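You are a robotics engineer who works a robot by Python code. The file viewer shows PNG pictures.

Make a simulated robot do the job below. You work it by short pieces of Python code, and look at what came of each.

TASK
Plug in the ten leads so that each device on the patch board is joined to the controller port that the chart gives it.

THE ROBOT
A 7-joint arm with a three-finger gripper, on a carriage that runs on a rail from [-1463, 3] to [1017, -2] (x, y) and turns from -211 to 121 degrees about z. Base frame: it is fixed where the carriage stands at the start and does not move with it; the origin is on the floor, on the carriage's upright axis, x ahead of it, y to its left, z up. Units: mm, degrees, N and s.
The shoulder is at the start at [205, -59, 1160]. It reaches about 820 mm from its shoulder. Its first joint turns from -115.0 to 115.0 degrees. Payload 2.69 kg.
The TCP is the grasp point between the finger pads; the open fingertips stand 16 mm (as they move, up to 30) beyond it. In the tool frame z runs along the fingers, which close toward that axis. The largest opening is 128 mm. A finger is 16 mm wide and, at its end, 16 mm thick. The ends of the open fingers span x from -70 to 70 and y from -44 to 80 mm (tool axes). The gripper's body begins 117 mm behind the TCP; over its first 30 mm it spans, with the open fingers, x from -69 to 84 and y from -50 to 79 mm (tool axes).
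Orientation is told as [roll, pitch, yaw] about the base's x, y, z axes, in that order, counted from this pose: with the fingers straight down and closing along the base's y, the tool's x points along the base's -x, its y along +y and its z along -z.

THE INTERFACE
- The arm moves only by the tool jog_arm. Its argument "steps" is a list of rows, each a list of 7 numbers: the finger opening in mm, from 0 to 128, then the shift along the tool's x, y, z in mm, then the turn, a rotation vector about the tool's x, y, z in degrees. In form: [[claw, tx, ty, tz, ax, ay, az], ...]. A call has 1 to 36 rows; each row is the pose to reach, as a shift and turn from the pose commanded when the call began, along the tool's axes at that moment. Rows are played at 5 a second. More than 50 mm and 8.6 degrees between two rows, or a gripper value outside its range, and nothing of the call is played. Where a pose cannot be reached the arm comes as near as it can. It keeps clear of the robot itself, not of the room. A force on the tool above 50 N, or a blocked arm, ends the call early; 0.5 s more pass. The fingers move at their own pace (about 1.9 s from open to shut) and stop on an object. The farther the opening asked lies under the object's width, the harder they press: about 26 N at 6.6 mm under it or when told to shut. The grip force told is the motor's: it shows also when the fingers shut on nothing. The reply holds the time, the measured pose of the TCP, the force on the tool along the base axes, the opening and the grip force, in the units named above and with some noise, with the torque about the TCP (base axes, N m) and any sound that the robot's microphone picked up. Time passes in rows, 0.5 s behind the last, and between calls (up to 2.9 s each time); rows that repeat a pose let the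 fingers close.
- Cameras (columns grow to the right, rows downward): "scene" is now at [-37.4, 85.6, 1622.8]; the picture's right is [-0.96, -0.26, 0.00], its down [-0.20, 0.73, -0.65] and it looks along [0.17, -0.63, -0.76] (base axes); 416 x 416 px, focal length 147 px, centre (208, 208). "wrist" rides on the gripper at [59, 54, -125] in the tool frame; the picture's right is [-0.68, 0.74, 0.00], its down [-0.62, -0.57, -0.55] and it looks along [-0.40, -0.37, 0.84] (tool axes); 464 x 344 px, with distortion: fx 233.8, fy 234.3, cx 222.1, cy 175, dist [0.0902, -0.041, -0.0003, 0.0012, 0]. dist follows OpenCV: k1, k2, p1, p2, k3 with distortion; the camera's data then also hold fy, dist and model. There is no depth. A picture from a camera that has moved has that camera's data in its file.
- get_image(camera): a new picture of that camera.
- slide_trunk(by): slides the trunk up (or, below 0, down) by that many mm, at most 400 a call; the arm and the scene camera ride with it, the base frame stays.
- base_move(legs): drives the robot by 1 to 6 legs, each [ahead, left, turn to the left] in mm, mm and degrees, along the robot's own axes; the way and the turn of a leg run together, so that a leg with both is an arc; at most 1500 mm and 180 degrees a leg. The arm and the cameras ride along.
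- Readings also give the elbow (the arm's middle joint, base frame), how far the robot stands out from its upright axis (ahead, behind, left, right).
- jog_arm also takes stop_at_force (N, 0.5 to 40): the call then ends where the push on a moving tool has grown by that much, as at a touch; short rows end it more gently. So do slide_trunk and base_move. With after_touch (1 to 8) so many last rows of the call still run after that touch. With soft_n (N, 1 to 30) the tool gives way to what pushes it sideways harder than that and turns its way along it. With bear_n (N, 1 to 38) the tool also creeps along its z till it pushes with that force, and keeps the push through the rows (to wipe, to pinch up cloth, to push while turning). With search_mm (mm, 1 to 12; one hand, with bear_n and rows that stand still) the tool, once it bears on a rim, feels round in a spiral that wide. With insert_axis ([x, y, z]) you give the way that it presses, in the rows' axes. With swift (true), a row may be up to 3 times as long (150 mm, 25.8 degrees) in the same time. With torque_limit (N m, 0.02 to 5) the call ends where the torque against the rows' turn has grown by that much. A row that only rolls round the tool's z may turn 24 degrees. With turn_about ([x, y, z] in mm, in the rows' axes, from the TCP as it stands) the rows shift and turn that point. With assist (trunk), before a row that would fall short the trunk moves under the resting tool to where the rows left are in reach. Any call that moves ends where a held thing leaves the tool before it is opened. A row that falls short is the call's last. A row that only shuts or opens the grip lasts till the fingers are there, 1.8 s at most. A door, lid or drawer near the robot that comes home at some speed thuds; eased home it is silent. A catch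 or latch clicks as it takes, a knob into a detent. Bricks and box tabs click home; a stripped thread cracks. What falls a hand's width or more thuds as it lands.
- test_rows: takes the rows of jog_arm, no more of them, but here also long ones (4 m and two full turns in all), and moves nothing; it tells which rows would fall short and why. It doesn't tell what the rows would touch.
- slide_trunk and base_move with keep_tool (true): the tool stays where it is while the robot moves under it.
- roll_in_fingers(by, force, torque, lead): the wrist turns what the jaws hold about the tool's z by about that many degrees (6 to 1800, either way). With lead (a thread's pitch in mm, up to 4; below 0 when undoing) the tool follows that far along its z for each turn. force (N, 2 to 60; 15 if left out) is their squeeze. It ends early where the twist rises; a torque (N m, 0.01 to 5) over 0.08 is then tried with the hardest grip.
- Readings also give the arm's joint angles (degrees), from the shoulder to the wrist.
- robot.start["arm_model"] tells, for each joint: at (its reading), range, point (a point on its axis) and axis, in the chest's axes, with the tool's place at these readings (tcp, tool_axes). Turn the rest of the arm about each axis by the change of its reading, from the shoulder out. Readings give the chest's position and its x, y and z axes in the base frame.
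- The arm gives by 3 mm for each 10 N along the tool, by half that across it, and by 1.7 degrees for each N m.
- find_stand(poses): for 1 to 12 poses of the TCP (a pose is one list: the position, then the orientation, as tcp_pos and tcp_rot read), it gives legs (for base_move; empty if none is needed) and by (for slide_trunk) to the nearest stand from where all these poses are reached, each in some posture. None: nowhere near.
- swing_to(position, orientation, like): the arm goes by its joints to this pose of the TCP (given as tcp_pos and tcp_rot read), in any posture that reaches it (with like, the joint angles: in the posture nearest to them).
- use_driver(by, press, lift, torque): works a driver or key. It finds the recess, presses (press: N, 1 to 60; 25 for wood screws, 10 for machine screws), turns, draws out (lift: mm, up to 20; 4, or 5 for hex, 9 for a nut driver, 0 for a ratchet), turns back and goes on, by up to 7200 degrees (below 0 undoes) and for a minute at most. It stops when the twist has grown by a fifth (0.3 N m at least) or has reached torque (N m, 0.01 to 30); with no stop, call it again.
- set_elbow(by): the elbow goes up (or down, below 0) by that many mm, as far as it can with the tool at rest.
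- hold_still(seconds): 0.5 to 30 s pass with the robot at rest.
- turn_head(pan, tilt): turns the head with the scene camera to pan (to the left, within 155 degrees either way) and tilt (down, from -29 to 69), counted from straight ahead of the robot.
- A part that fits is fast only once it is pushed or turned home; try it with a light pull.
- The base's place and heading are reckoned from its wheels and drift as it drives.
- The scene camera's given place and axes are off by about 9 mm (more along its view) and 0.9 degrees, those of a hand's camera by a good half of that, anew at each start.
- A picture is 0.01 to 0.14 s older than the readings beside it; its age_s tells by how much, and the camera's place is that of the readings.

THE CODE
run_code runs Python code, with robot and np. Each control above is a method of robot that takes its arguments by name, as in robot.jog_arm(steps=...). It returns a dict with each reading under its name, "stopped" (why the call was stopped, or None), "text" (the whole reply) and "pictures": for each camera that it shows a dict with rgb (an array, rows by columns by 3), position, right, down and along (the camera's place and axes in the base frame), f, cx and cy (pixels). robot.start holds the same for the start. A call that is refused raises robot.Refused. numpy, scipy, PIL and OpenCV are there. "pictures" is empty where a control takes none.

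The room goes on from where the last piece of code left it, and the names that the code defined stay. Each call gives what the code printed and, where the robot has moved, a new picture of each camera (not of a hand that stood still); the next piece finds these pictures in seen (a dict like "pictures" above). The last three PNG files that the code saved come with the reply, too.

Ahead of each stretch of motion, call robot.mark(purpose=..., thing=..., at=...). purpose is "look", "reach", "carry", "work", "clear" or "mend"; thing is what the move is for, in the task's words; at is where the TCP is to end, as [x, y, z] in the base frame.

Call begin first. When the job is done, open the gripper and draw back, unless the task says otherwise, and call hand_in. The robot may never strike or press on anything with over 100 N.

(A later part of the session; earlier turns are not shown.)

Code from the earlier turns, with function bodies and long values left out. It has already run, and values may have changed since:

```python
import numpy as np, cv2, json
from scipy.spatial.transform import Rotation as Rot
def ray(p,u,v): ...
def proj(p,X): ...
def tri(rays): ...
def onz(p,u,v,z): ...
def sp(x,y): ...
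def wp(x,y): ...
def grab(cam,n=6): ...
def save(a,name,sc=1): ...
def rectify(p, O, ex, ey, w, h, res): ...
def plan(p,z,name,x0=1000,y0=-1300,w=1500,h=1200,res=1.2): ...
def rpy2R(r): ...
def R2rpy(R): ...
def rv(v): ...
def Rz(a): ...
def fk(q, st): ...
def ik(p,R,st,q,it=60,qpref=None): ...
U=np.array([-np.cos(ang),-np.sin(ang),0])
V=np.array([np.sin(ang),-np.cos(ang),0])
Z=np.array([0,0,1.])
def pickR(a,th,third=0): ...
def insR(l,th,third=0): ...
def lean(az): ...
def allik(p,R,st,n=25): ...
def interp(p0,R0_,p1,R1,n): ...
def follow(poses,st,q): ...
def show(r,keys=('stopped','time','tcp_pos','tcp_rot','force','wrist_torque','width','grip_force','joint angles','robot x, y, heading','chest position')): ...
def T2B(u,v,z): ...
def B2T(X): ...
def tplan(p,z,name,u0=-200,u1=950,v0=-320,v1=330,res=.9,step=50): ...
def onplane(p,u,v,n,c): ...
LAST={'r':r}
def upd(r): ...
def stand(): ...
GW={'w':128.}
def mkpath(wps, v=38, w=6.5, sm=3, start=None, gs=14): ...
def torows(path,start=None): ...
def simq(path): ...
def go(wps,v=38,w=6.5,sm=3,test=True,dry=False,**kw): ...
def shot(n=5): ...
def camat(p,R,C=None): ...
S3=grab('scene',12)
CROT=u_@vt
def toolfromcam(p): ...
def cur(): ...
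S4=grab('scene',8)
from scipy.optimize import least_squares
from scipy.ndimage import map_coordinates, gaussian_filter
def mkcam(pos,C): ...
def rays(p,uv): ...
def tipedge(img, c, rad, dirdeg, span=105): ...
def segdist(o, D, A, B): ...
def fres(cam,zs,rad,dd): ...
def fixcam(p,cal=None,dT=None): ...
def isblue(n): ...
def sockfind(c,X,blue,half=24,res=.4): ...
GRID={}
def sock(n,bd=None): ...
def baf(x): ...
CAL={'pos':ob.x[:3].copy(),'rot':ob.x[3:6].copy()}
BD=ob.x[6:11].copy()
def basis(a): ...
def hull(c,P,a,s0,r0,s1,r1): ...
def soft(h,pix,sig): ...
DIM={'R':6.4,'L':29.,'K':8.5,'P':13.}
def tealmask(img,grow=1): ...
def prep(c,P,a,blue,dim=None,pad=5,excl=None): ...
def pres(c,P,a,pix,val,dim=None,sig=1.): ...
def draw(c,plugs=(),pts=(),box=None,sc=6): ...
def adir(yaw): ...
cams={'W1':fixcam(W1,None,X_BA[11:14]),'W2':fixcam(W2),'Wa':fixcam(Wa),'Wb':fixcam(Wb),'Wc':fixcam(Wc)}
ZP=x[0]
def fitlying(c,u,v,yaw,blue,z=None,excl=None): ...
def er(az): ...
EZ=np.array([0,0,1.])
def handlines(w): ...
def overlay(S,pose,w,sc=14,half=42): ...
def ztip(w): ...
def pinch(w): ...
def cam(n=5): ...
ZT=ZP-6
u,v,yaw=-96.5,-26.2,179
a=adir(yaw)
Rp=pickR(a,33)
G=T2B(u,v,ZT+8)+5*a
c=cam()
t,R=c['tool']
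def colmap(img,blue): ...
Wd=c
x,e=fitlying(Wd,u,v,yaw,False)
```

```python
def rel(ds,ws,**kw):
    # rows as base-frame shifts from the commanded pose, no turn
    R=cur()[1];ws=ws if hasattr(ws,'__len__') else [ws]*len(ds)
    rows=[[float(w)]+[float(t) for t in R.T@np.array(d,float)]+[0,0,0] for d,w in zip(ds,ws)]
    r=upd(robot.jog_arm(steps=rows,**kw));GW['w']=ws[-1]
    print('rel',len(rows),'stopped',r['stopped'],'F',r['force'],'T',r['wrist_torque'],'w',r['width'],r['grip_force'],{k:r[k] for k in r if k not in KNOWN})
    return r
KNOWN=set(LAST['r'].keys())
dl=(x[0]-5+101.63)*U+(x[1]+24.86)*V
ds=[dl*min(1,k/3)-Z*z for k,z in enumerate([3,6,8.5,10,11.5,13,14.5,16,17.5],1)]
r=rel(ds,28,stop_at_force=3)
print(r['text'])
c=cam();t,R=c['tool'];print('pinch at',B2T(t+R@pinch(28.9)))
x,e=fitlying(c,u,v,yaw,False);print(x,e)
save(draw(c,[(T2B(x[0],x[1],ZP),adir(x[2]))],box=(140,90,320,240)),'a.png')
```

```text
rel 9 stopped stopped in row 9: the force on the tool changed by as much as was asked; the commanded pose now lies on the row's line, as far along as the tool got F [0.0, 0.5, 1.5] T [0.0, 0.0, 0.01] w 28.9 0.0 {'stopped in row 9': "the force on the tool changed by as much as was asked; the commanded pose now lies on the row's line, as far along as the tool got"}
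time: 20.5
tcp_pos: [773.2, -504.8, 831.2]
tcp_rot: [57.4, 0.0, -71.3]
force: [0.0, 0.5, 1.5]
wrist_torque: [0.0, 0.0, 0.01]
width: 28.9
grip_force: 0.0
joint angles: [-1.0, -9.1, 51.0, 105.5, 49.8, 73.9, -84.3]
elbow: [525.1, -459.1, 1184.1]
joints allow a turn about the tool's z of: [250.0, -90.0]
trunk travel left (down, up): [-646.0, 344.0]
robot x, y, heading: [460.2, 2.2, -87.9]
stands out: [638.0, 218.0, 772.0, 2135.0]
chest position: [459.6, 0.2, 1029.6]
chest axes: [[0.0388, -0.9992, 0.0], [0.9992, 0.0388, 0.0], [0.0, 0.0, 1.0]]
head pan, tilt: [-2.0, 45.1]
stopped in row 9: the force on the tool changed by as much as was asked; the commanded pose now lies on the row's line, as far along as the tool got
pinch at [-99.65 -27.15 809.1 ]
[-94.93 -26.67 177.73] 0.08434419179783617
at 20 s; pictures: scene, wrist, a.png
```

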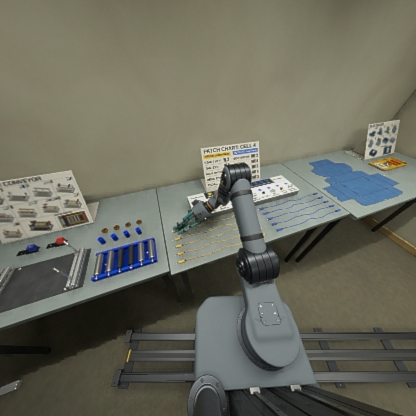

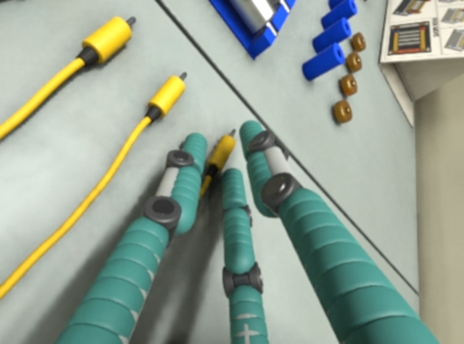

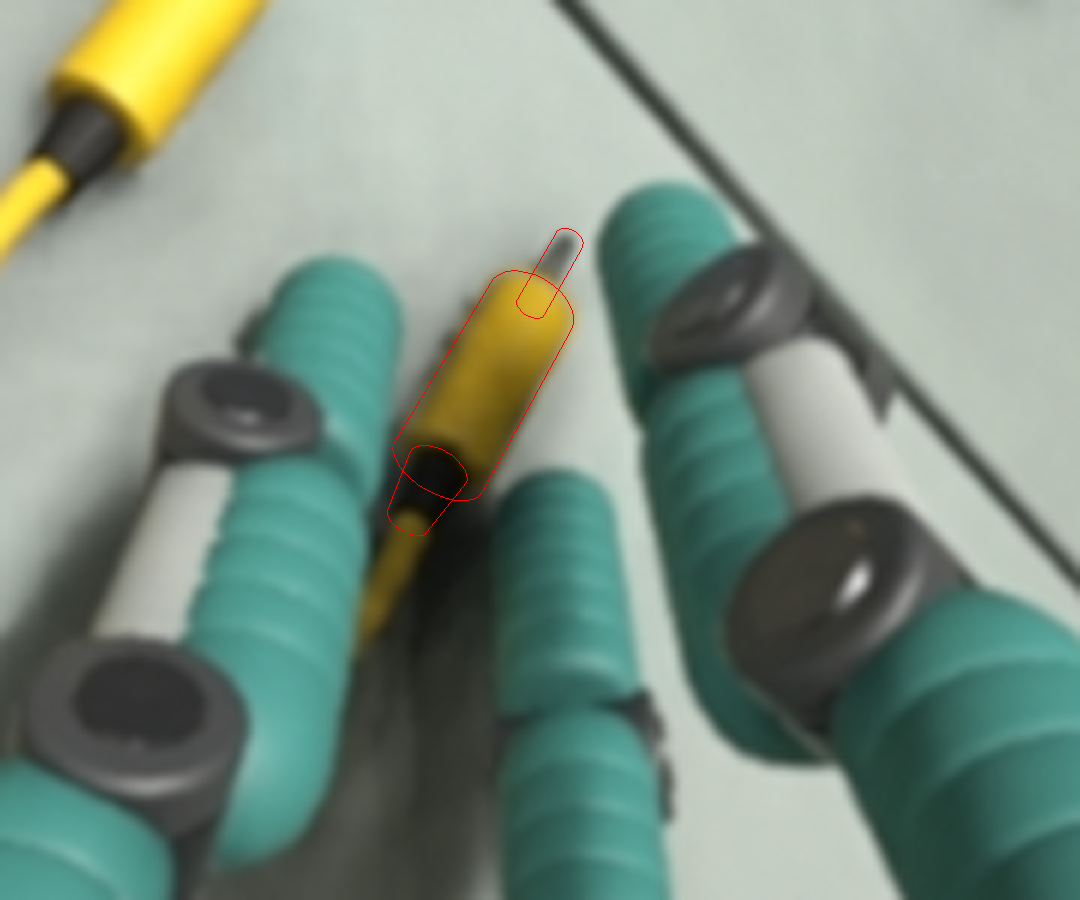

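```python
ZT=801.1;ZP=807.1
r=rel([-Z*.8,-Z*1.8,-Z*2.3,-Z*2.3,-Z*2.3],[21,14,6,6,6])
c=cam();t,R=c['tool'];print('pinch at',B2T(t+R@pinch(16)))
x,e=fitlying(c,u,v,yaw,False);print(x,e)
save(draw(c,[(T2B(x[0],x[1],ZP),adir(x[2]))],box=(140,90,320,240)),'a.png');We=c
```

```text
rel 5 stopped None F [0.6, 0.6, 2.7] T [0.01, -0.05, -0.02] w 15.4 22.2 {'mean force': [0.26, -0.06, 2.39]}
pinch at [-100.56  -26.59  811.5 ]
[-98.48 -28.62 172.48] 0.12462530699294345
at 27 s; pictures: scene, wrist, a.png
```

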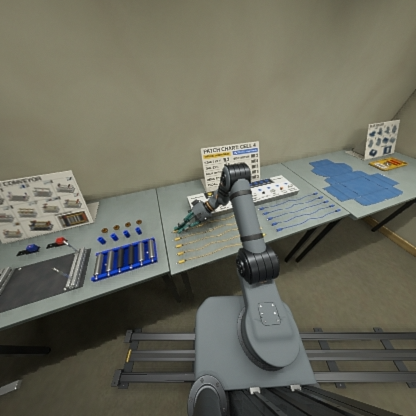

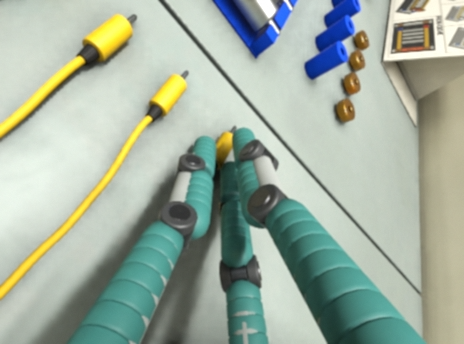

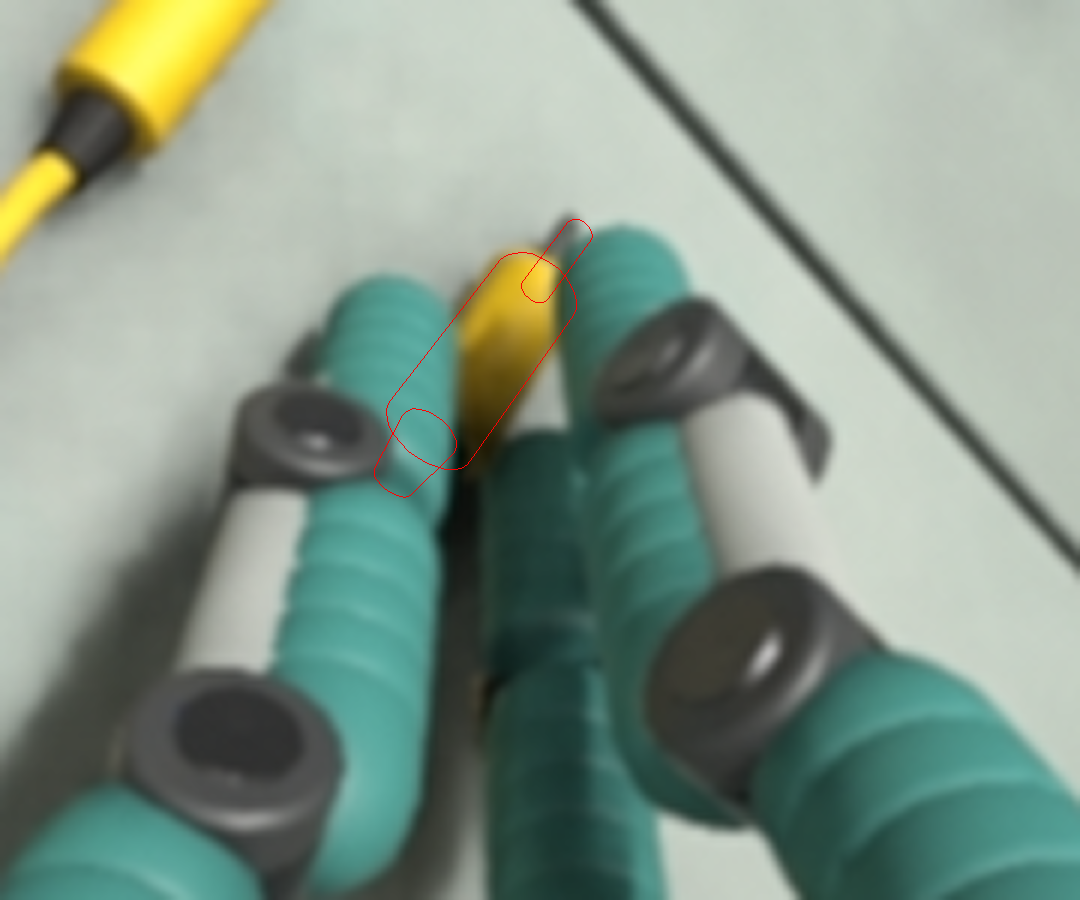

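```python
robot.mark(purpose='carry',thing='first yellow lead, to the DOOR SWITCH socket',at=list(sock('D3')+45*Z))
p,R=cur()
r=go([(p+70*Z+25*U-12*V,R,6)],v=20,w=3)
c=cam();Wf=c
box=(190,110,270,190)
save(np.hstack([draw(We,box=box,sc=8),draw(Wf,box=box,sc=8)]),'a.png')
```

```text
go 7 rows; stopped None err 1.1 mm 0.1 deg F [-0.2, -0.4, -1.0] w 15.4 22.3 q [2.0, -9.3, 39.3, 107.8, 41.2, 79.5, -77.0] chest 1029.6
at 30 s; pictures: scene, wrist, a.png
```

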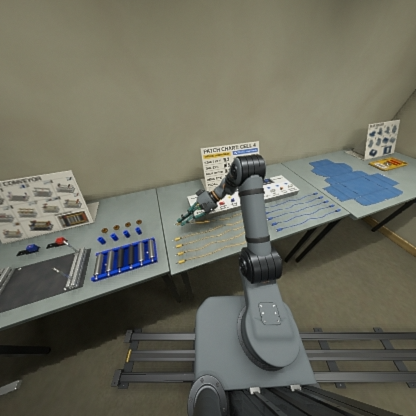

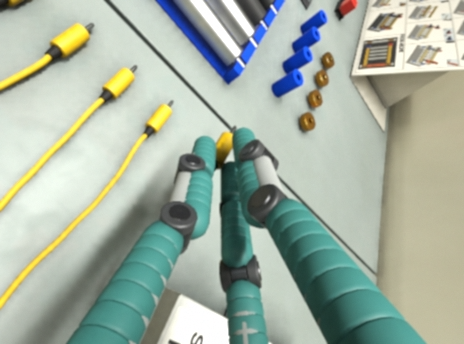

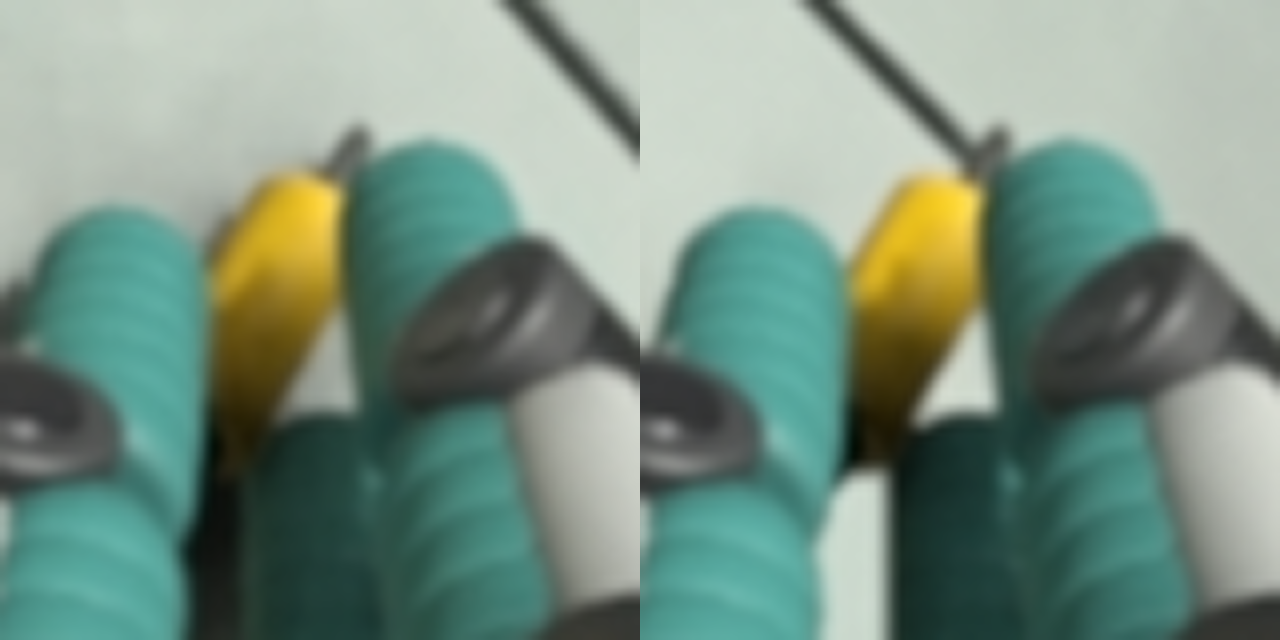

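```python
def handcam(c):
    d=mkcam(CAL['pos'],rv(CAL['rot'])@CROT);d['rgb']=c['rgb'];return d
def hpose(x,w=15.4):
    # x: th (deg), s (pinch from the rear face), h (pinch line above the axis), x offset, skew (deg)
    t,k=np.radians(x[0]),np.radians(x[4]);a=np.array([np.sin(k),np.sin(t)*np.cos(k),np.cos(t)*np.cos(k)]);n=np.array([0,np.cos(t),-np.sin(t)])
    return pinch(w)-x[1]*a-x[2]*n+[x[3],0,0],a
def pintip(c,guess,dirv,half=5):
    # end of the dark pin: walk along the pin in the picture and find where the darkness ends
    g=c['rgb'].mean(2);n=np.array([-dirv[1],dirv[0]])
    ts=np.arange(-half,half+.01,.25);ns=np.arange(-3,3.01,.25)
    Pm=guess+ts[:,None,None]*dirv+ns[None,:,None]*n
    return ts,ns,map_coordinates(g,[Pm[...,1],Pm[...,0]],order=3)
def fithand(c,blue,x0=(33,4,3.5,0,0),tip=None,w=15.4,sg=(3,3,1.5,.3,1.5)):
    hc=handcam(c);x=np.array(x0,float);pr=x.copy()
    for pad,sig in ((5,1.3),(4,1.)):
        D=prep(hc,*hpose(x,w),blue,pad=pad)
        def f(x):
            P,a=hpose(x,w);out=[pres(hc,P,a,*D,sig=sig)*1.5,(x-pr)/np.array(sg)]
            if tip is not None: out.append((proj(hc,P+a*(DIM['L']+TIPL))[0]-tip)/.3)
            return np.concatenate(out)
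        x=least_squares(f,x,loss='soft_l1').x
    return x
TIPL=11.5
hc=handcam(We);t,R=We['tool']
tp=np.array([190+(357+.5)/8-.5,110+(138+.5)/8-.5]);print(tp)
Xa=onplane(hc,*tp,[1,0,0],0);Xb=R.T@(onz(We,*tp,ZP)-t);print(Xa,Xb)
xh=fithand(We,False);xh2=fithand(We,False,tip=tp);xh3=fithand(Wf,False);print(xh,xh2,xh3)
for xx in (xh,xh2):
    P,a=hpose(xx);print('tip',P+a*(28+TIPL),B2T(t+R@P),B2T(t+R@(P+40*a)))
save(np.hstack([draw(hc,[hpose(xh)],box=box,sc=8),draw(hc,[hpose(xh2)],box=box,sc=8)]),'a.png')
# fingertips at this opening
save(draw(hc,[],[er(az)*(15.4/2+8)+EZ*ztip(15.4) for az in (90,-30,210)],box=box,sc=8),'b.png')
e3=[(0,15.4,90,tipedge(Wf['rgb'],(243.2,137),10.3,-90,70)),(0,15.4,-30,tipedge(Wf['rgb'],(205,146),10.5,-90,70))]
hcal=mkcam(CAL['pos'],rv(CAL['rot'])@CROT)
for k,w_,az,e in e3:
    oo=least_squares(lambda y:segdist(hcal['position'],rays(hcal,e),er(az)*y[0]+EZ*y[1],er(az)*y[0]+EZ*(y[1]-15))-8,[15.7,21.5],loss='soft_l1',f_scale=.2);print(az,oo.x,np.std(oo.fun))
```

```text
[234.19 126.81]
[ 0.    9.65 53.66] [-0.73  9.14 55.89]
[29.14 -1.05  6.02  0.08 -4.59] [35.62  2.02  5.92  0.04 -1.31] [29.22 -1.43  6.24  0.07 -4.68]
tip [-3.16  6.57 59.75] [-101.24  -26.59  805.56] [-140.96  -22.76  802.8 ]
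tip [-0.82  9.16 55.43] [-98.86 -26.7  805.63] [-138.79  -25.15  807.39]
90 [15.23 21.81] 1.0145927079711514
-30 [15.67 21.37] 0.0976023492264509
at 30 s; pictures: a.png, b.png
```

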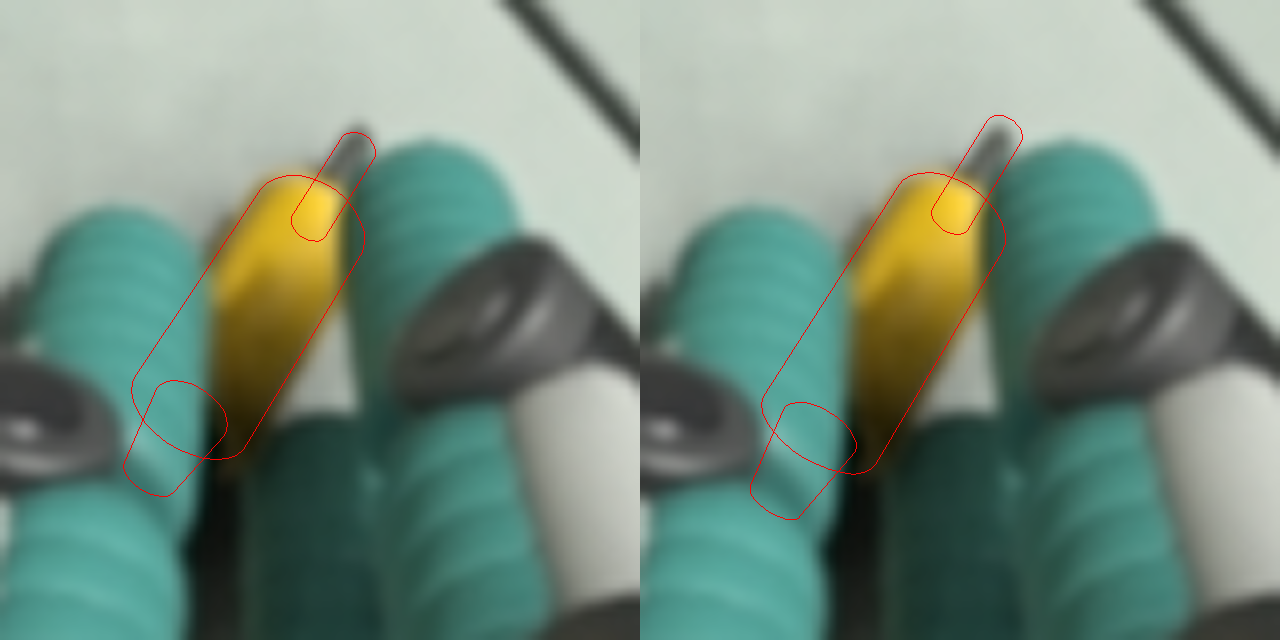

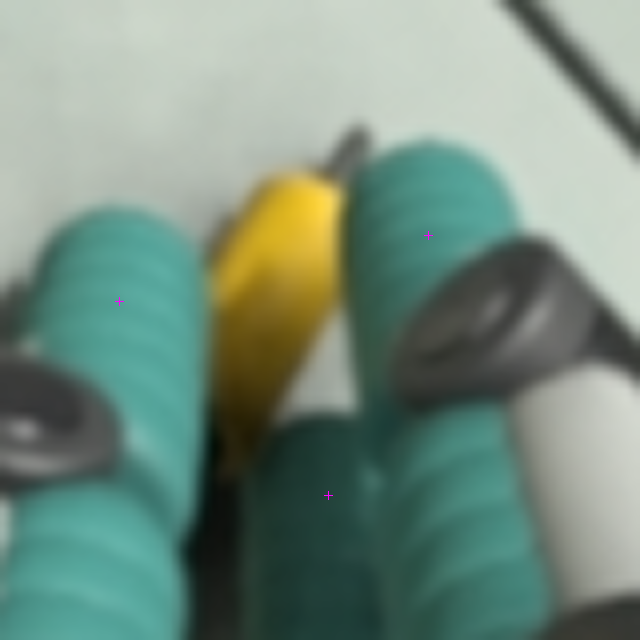

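```python
def uprightR(az,at):
    at=at/np.linalg.norm(at);n=np.array([0,1.,0]);n=n-(n@at)*at;n/=np.linalg.norm(n)
    l=lean(az);return np.stack([-Z,l,np.cross(-Z,l)],1)@np.stack([at,n,np.cross(at,n)],1).T
def slerp(Ra,Rb,t): return Rot.from_rotvec(Rot.from_matrix(Rb@Ra.T).as_rotvec()*t).as_matrix()@Ra
H={'tip':np.array([-.4,9.4,54.8]),'a':hpose([34,3,5,0,-1])[1]}
Ri=uprightR(-80,H['a']);p,R=cur()
Rm=slerp(R,Ri,.6)
wps=[(T2B(150,-25,920)-Rm@H['tip'],Rm,6),(sock('D3')+38*Z-22*V-Ri@H['tip'],Ri,6),(sock('D3')+25*Z-Ri@H['tip'],Ri,6)]
go(wps,v=32,w=6,dry=True)
r=go(wps,v=32,w=6)
c=cam();Wg=c;save(c['rgb'],'a.png',3)
t,R=c['tool'];save(draw(c,[],[sock('D3'),t+R@H['tip'],(t+R@H['tip'])*[1,1,0]+BD[2]*Z],box=(180,70,300,190),sc=8),'b.png')
S=grab('scene',8);save(S['rgb'][130:290,130:310],'c.png',6)
```

```text
20 rows; every row is in reach | model [-15.27  -8.1   46.27  64.46 -60.8   85.38 -16.09] 0.0 max step [2.64 0.66 4.75 4.92 7.44 1.83 5.87]
go 20 rows; stopped None err 3.0 mm 0.6 deg F [0.1, 0.5, 0.1] w 15.4 21.7 q [-15.2, -8.1, 45.5, 65.7, -60.5, 84.3, -15.3] chest 1029.6
at 40 s; pictures: scene, wrist, a.png, b.png, c.png
```

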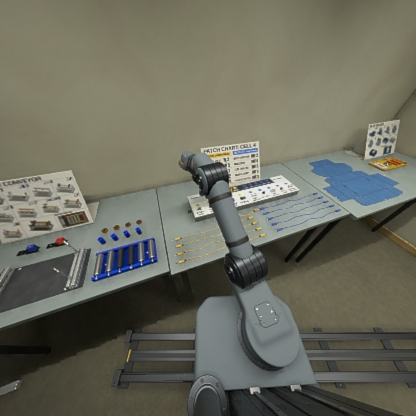

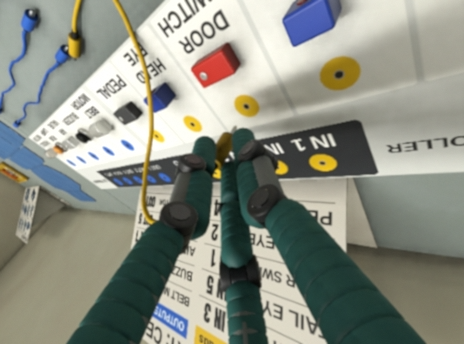

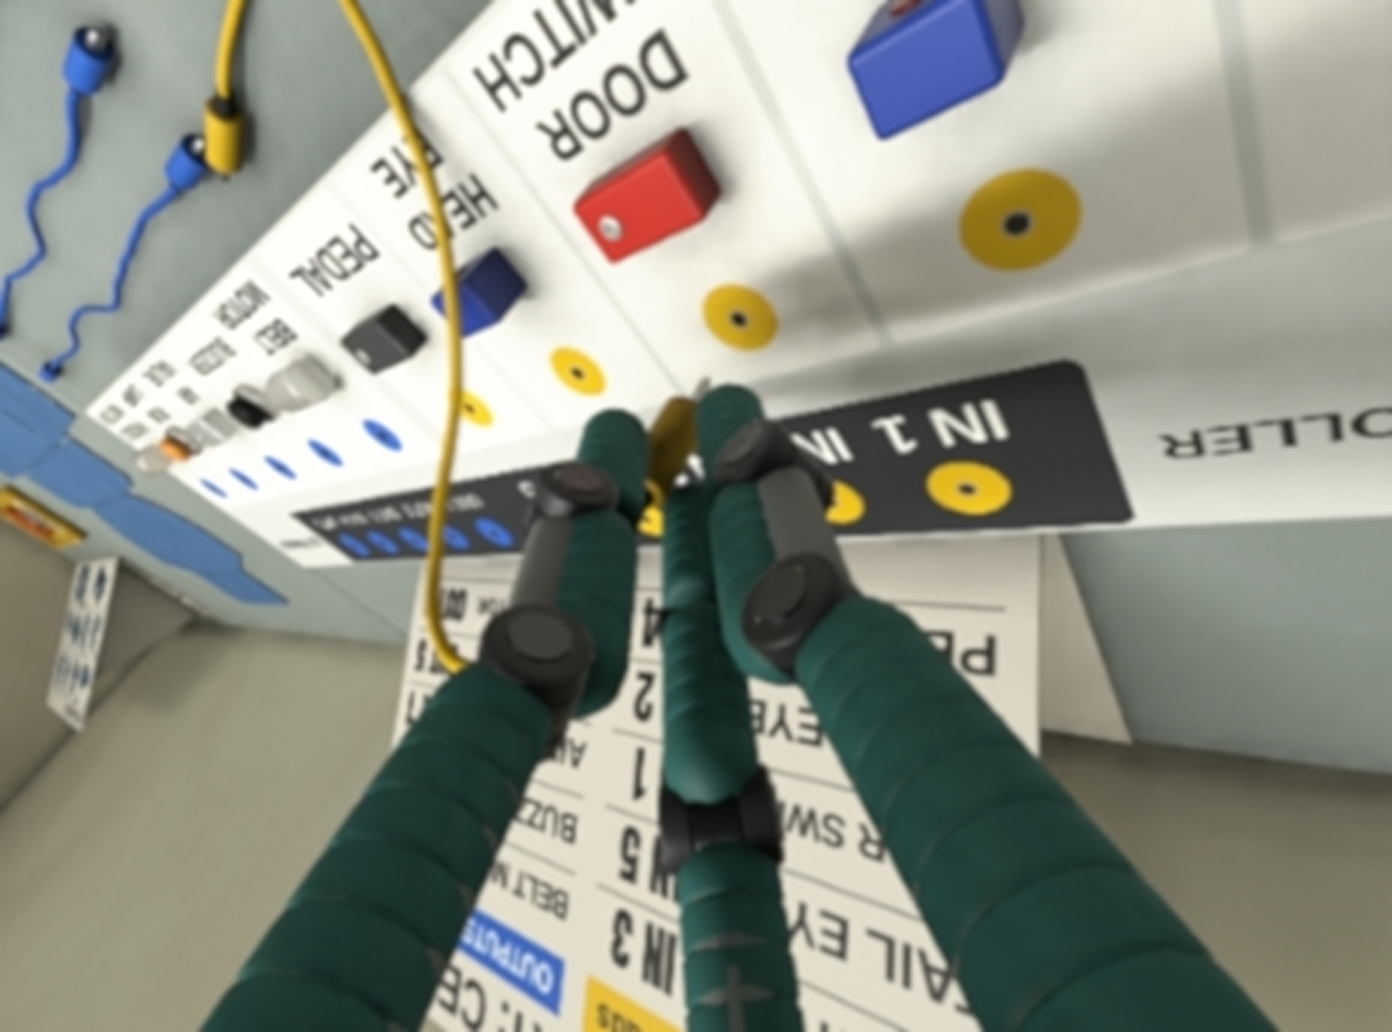

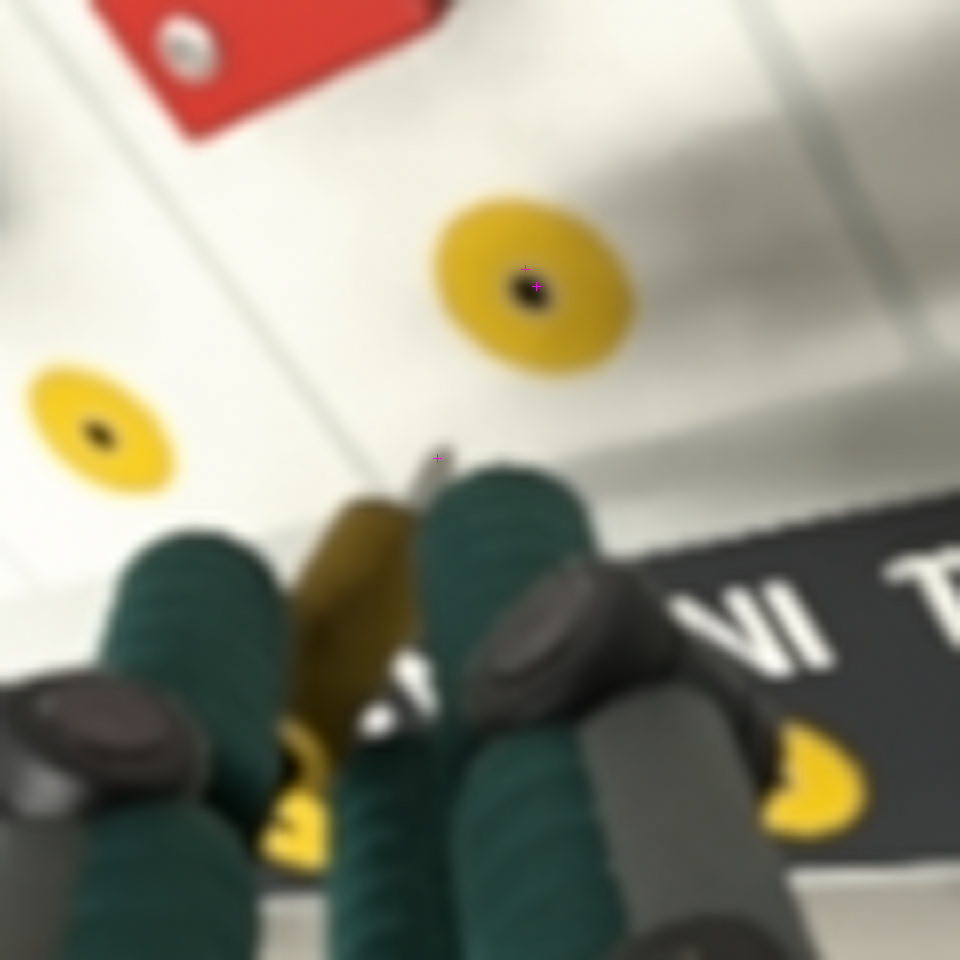

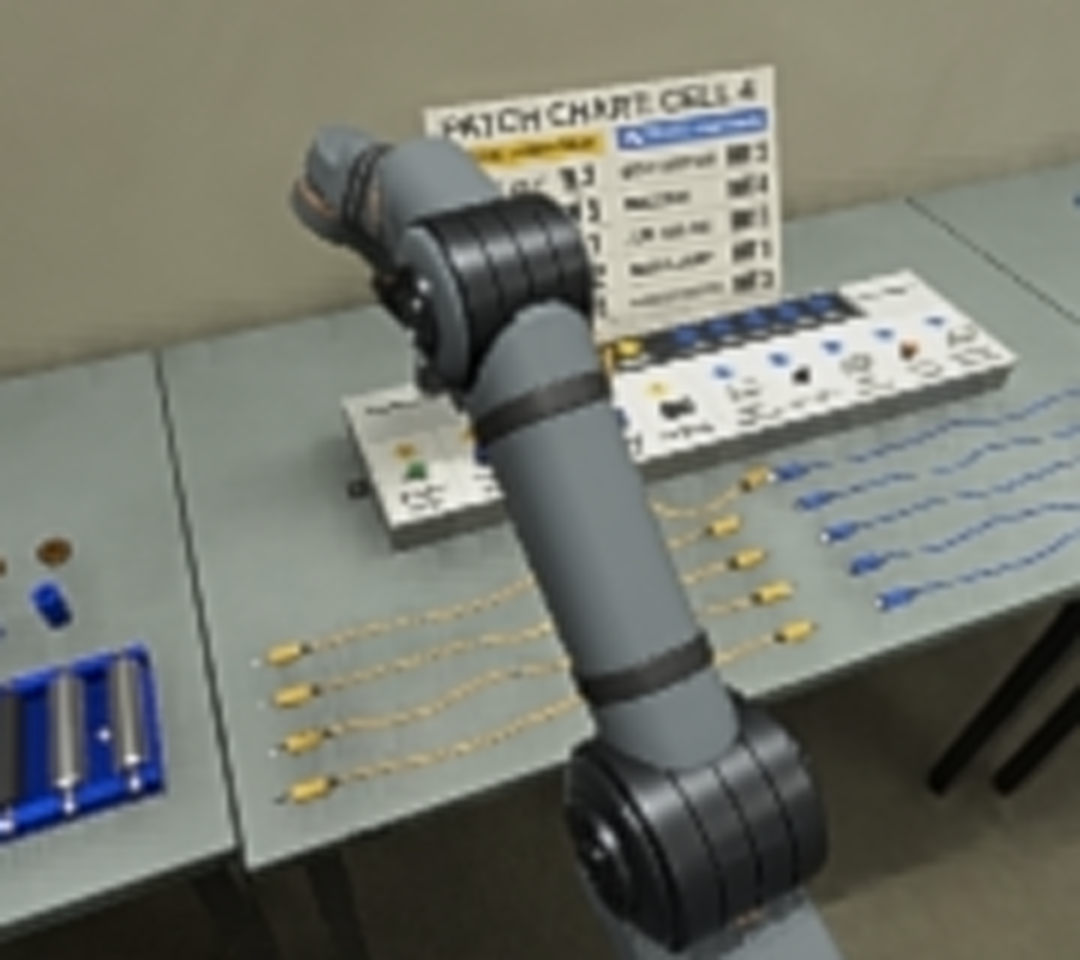

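```python
def colmap2(a,blue):
    return colmap(a,blue)
def sockfind(c,X,blue,half=20,res=.3):
    a=rectify(c,X-half*U+half*V,U,-V,2*half,2*half,res)
    col=gaussian_filter(colmap(np.clip(a,0,255),blue),1.5);n0=half/res
    yy,xx=np.mgrid[:col.shape[0],:col.shape[1]]
    top=np.percentile(col[np.hypot(xx-n0,yy-n0)*res<13],75)
    if top<25: return None,a
    m=(col>top*.55).astype(np.uint8)
    n,lab,st_,cen=cv2.connectedComponentsWithStats(m)
    j=[i for i in range(1,n) if st_[i,4]*res*res>100]
    if not j: return None,a
    j=min(j,key=lambda i:np.linalg.norm(cen[i]-n0))
    cs=max(cv2.findContours((lab==j).astype(np.uint8),0,1)[0],key=len)[:,0].astype(float)
    oo=least_squares(lambda x:np.r_[np.linalg.norm(cs-x[:2],axis=1)-x[2],(x[2]-11/res)*3],np.r_[n0,n0,11/res],loss='cauchy',f_scale=1.5)
    c0=oo.x[:2];q=np.mean(np.abs(oo.fun)*res<.8)
    g=gaussian_filter(a[...,2] if blue else a[...,:2].mean(2),1);rr=np.hypot(xx-c0[0],yy-c0[1])*res
    base=np.median(g[(rr>4.5)&(rr<7)]);wt=np.clip(base-g,0,None)*(rr<4.5);dark=wt.max()/max(base,1);wt=np.clip(wt-.4*wt.max(),0,None)
    c1=np.array([(wt*xx).sum(),(wt*yy).sum()])/max(wt.sum(),1e-6)
    f=lambda cc:X+(cc[0]*res-half)*U+(half-cc[1]*res)*V
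    return dict(ring=f(c0),hole=f(c1),rad=oo.x[2]*res,q=q,dark=dark),a
PLUGGED=set()
def locate(c,name,verbose=True,maxd=330):
    obs=[]
    for n in GRID:
        if n in PLUGGED: continue
        X=sock(n);d=X-c['position'];dist=np.linalg.norm(d)
        if d@c['along']<.5*dist or dist>maxd: continue
        uv=proj(c,X)[0]
        if not(8<uv[0]<456 and 8<uv[1]<336): continue
        f,a=sockfind(c,X,isblue(n))
        if f and f['q']>.6 and f['dark']>.25 and np.linalg.norm(f['ring']-f['hole'])<1.6:
            obs.append((n,proj(c,f['hole'])[0],f))
    if not obs: print('no sockets seen');return sock(name),np.zeros(3),False
    def ff(x): return np.concatenate([(proj(c,sock(n)+x)[0]-uv)/(.15 if n==name else .4) for n,uv,f in obs]+[x/[6,6,1.5]])
    x=least_squares(ff,np.zeros(3),loss='soft_l1').x
    seen_=[o_ for o_ in obs if o_[0]==name]
    X=onz(c,*seen_[0][1],BD[2]+x[2]) if seen_ else sock(name)+x
    if verbose: print('sockets',[(n,(B2T(f['hole'])-B2T(sock(n)))[:2].round(1).tolist()) for n,uv,f in obs],'shift',np.r_[x@U,x@V,x[2]].round(1))
    return X,x,bool(seen_)
Xs,sh,ok=locate(Wg,'D3');t,R=Wg['tool'];print(B2T(Xs),B2T(t+R@H['tip']),R@H['a'])
r=go([(Xs+6*Z-Ri@H['tip'],Ri,6)],v=12,w=2,sm=2)
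c=cam();Wh=c;t,R=c['tool'];Xs2,sh,ok=locate(c,'D3');print(B2T(Xs2),ok,B2T(t+R@H['tip']),R@H['a'])
save(draw(c,[],[Xs2,t+R@H['tip'],(t+R@H['tip'])*[1,1,0]+Xs2[2]*Z],box=(205,95,275,165),sc=14),'b.png')
```

```text
numpy/_core/fromnumeric.py:3860: RuntimeWarning: Mean of empty slice.
  return _methods._mean(a, axis=axis, dtype=dtype,
numpy/_core/_methods.py:144: RuntimeWarning: invalid value encountered in divide
  ret = ret.dtype.type(ret / rcount)
sockets [('IN1', [0.3, 4.8]), ('D2', [-0.8, 2.9]), ('IN2', [2.4, 2.5]), ('D3', [1.1, 2.7]), ('D4', [2.9, 2.4])] shift [-1.8  0.8  3.6]
[191.19  91.09 848.85] [193.04  92.56 872.59] [ 0.01 -0.01 -1.  ]
go 4 rows; stopped None err 2.1 mm 0.4 deg F [-0.2, 0.0, -0.3] w 15.4 21.6 q [-15.2, -8.3, 47.5, 66.2, -60.4, 83.0, -13.0] chest 1029.6
sockets [('IN1', [-0.3, 2.9]), ('D2', [-1.0, 1.9]), ('D3', [-0.1, 1.8]), ('D4', [1.1, 1.1])] shift [-1.6  0.8  1.6]
[191.36  91.1  846.91] True [192.    90.82 852.9 ] [-0.  0. -1.]
at 44 s; pictures: scene, wrist, b.png
```

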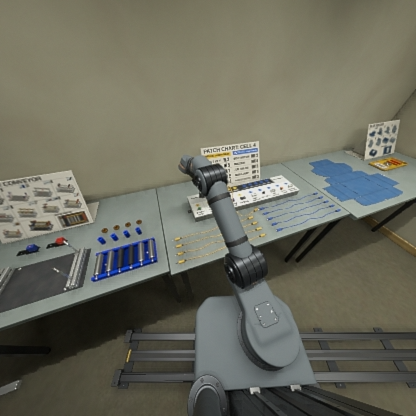

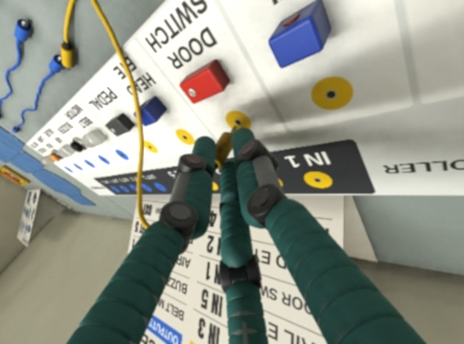

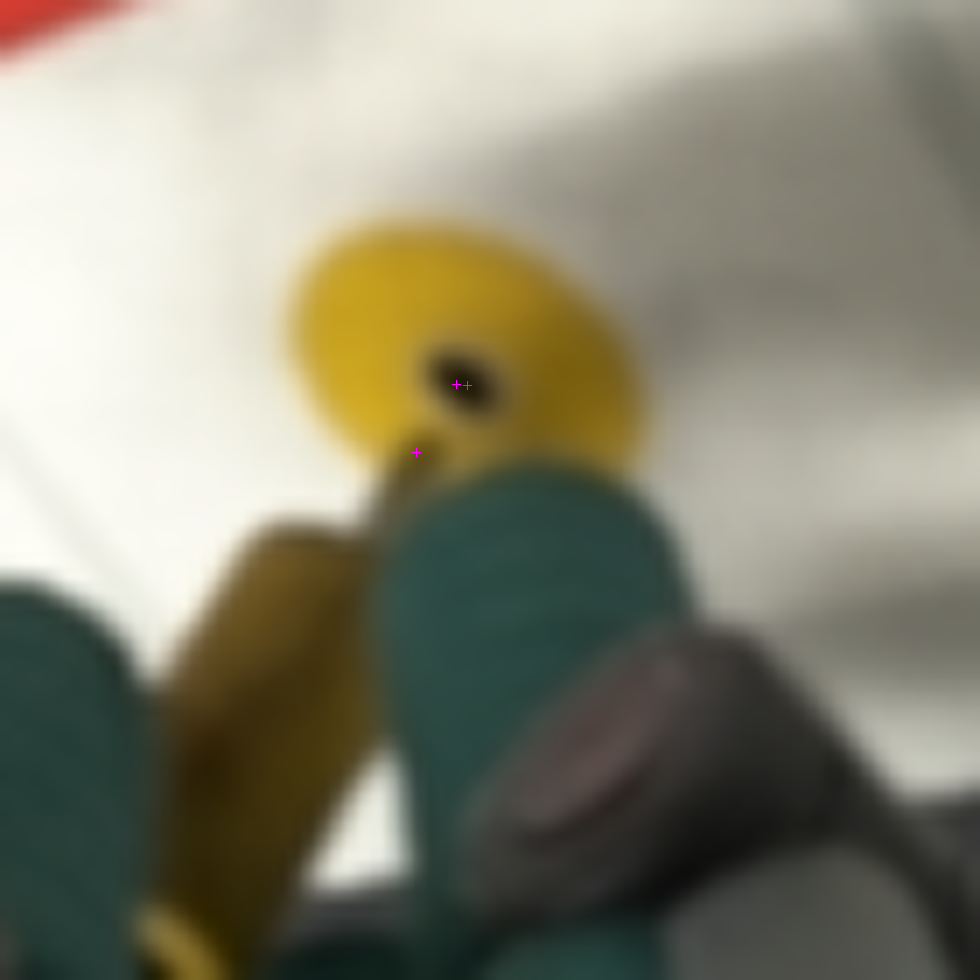

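```python
robot.mark(purpose='work',thing='plug into the DOOR SWITCH socket',at=list(Xs2-11*Z-Ri@H['tip']))
dl=Xs2-(t+R@H['tip']);h0=-dl[2];dl[2]=0
z0=np.array(LAST['r']['tcp_pos'])
ds=[dl*min(1,k/2)-Z*z for k,z in enumerate(np.arange(1.5,20,1.5),1)]
r=rel(ds,6,stop_at_force=7)
print('moved',np.array(r['tcp_pos'])-z0,'h0',h0)
c=cam();Wi=c;t,R=c['tool'];Xs3,sh,ok=locate(c,'D3');print(B2T(Xs3),ok,B2T(t+R@H['tip']),R@H['a'])
save(draw(c,[],[Xs3,t+R@H['tip']],box=(195,100,275,180),sc=12),'b.png')
```

```text
rel 13 stopped stopped in row 13: the force on the tool changed by as much as was asked; the commanded pose now lies on the row's line, as far along as the tool got F [-0.3, 1.5, 0.6] T [-0.02, 0.01, -0.01] w 15.4 21.7 {'stopped in row 13': "the force on the tool changed by as much as was asked; the commanded pose now lies on the row's line, as far along as the tool got"}
moved [  1.6   1.3 -14.2] h0 5.992992191303642
sockets [('IN1', [-0.4, 2.7]), ('D2', [-1.3, 1.4]), ('D4', [1.6, 0.6]), ('D5', [3.1, 0.4])] shift [-2.4 -0.7  2.6]
[190.54  89.61 847.91] False [190.36  89.7  840.41] [-0.  0. -1.]
at 48 s; pictures: scene, wrist, b.png
```

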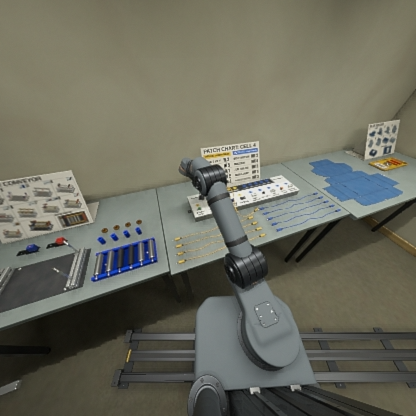

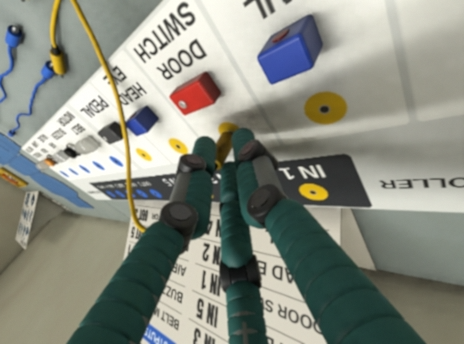

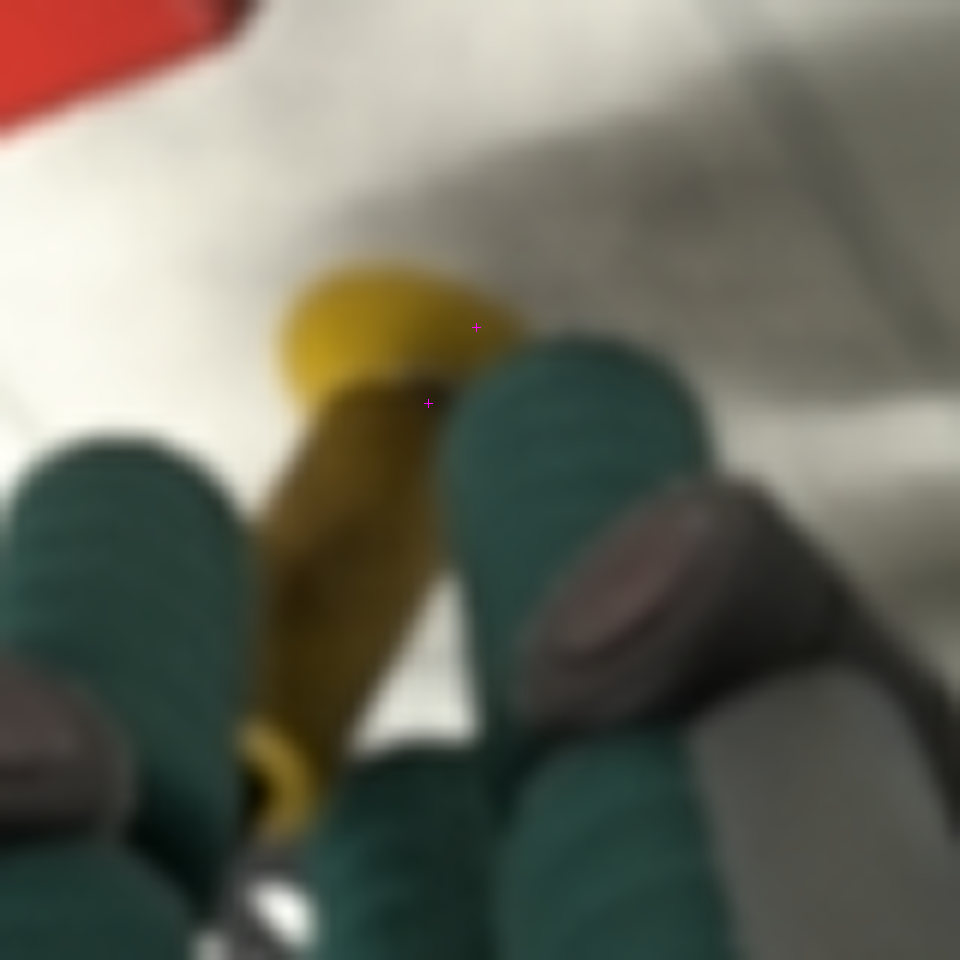

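```python
z1=np.array(LAST['r']['tcp_pos'])
r=rel([-Z*z for z in np.arange(1.2,12.1,1.2)],6,stop_at_force=20)
print(r['text'].splitlines()[-3:])
print('moved',np.array(r['tcp_pos'])-z1,np.array(r['tcp_pos'])-z0)
c=cam();Wj=c;t,R=c['tool'];Xs3,sh,ok=locate(c,'D3');print(B2T(Xs3),ok,B2T(t+R@H['tip']),R@H['a'])
save(np.hstack([draw(Wi,box=(195,105,265,180),sc=10),draw(c,[],[Xs3,t+R@H['tip']],box=(195,105,265,180),sc=10)]),'b.png')
```

```text
rel 10 stopped None F [-0.4, 2.7, 12.4] T [-0.06, 0.26, -0.05] w 15.4 21.4 {'heard': 'snap'}
['chest axes: [[0.0389, -0.9992, 0.0019], [0.9992, 0.0389, 0.0002], [-0.0002, 0.0019, 1.0]]', 'head pan, tilt: [-2.0, 45.1]', 'heard: snap']
moved [ 0.3 -0.4 -3.2] [  1.9   0.9 -17.4]
sockets [('IN1', [-1.4, 1.7]), ('D2', [-1.8, 0.7]), ('D4', [0.3, 0.3]), ('D5', [1.3, 0.1])] shift [-2.7 -0.7  1.8]
[190.26  89.56 847.09] False [190.23  89.67 834.88] [-0.01 -0.   -1.  ]
at 53 s; pictures: scene, wrist, b.png
```

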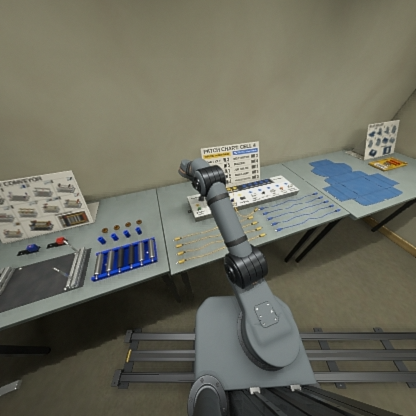

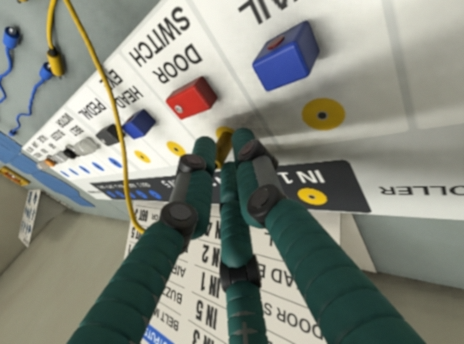

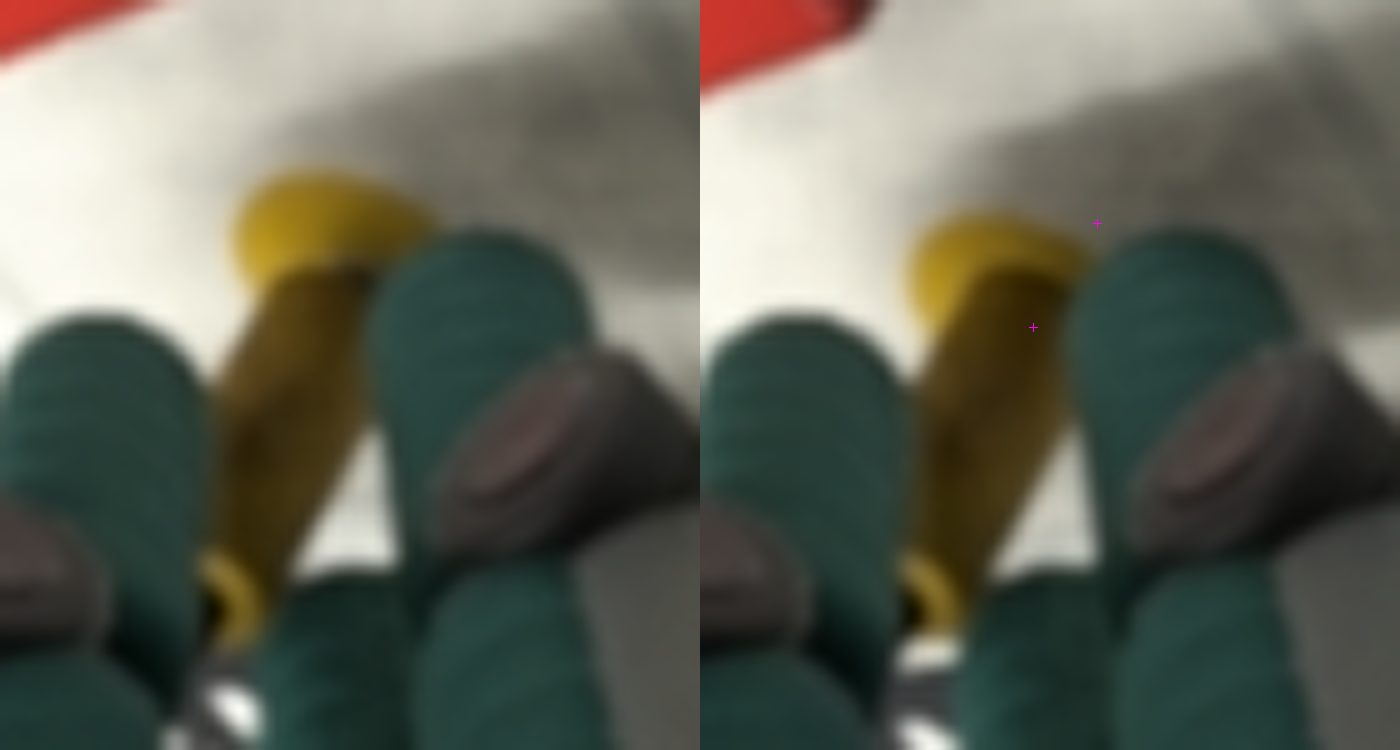

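```python
z2=np.array(LAST['r']['tcp_pos'])
r=rel([Z*z for z in (3.5,7,9.5,10.5,10.5,10.5)],6)
print('moved',np.array(r['tcp_pos'])-z2)
c=cam();Wk=c
save(np.hstack([draw(Wj,box=(195,105,265,180),sc=10),draw(c,box=(195,105,265,180),sc=10)]),'b.png')
```

```text
rel 6 stopped None F [-0.8, 1.4, -7.9] T [0.13, -0.13, -0.01] w 15.4 21.4 {'mean force': [-1.32, 0.73, -6.03]}
moved [-0.8 -0.7 -1.7]
at 57 s; pictures: scene, wrist, b.png
```

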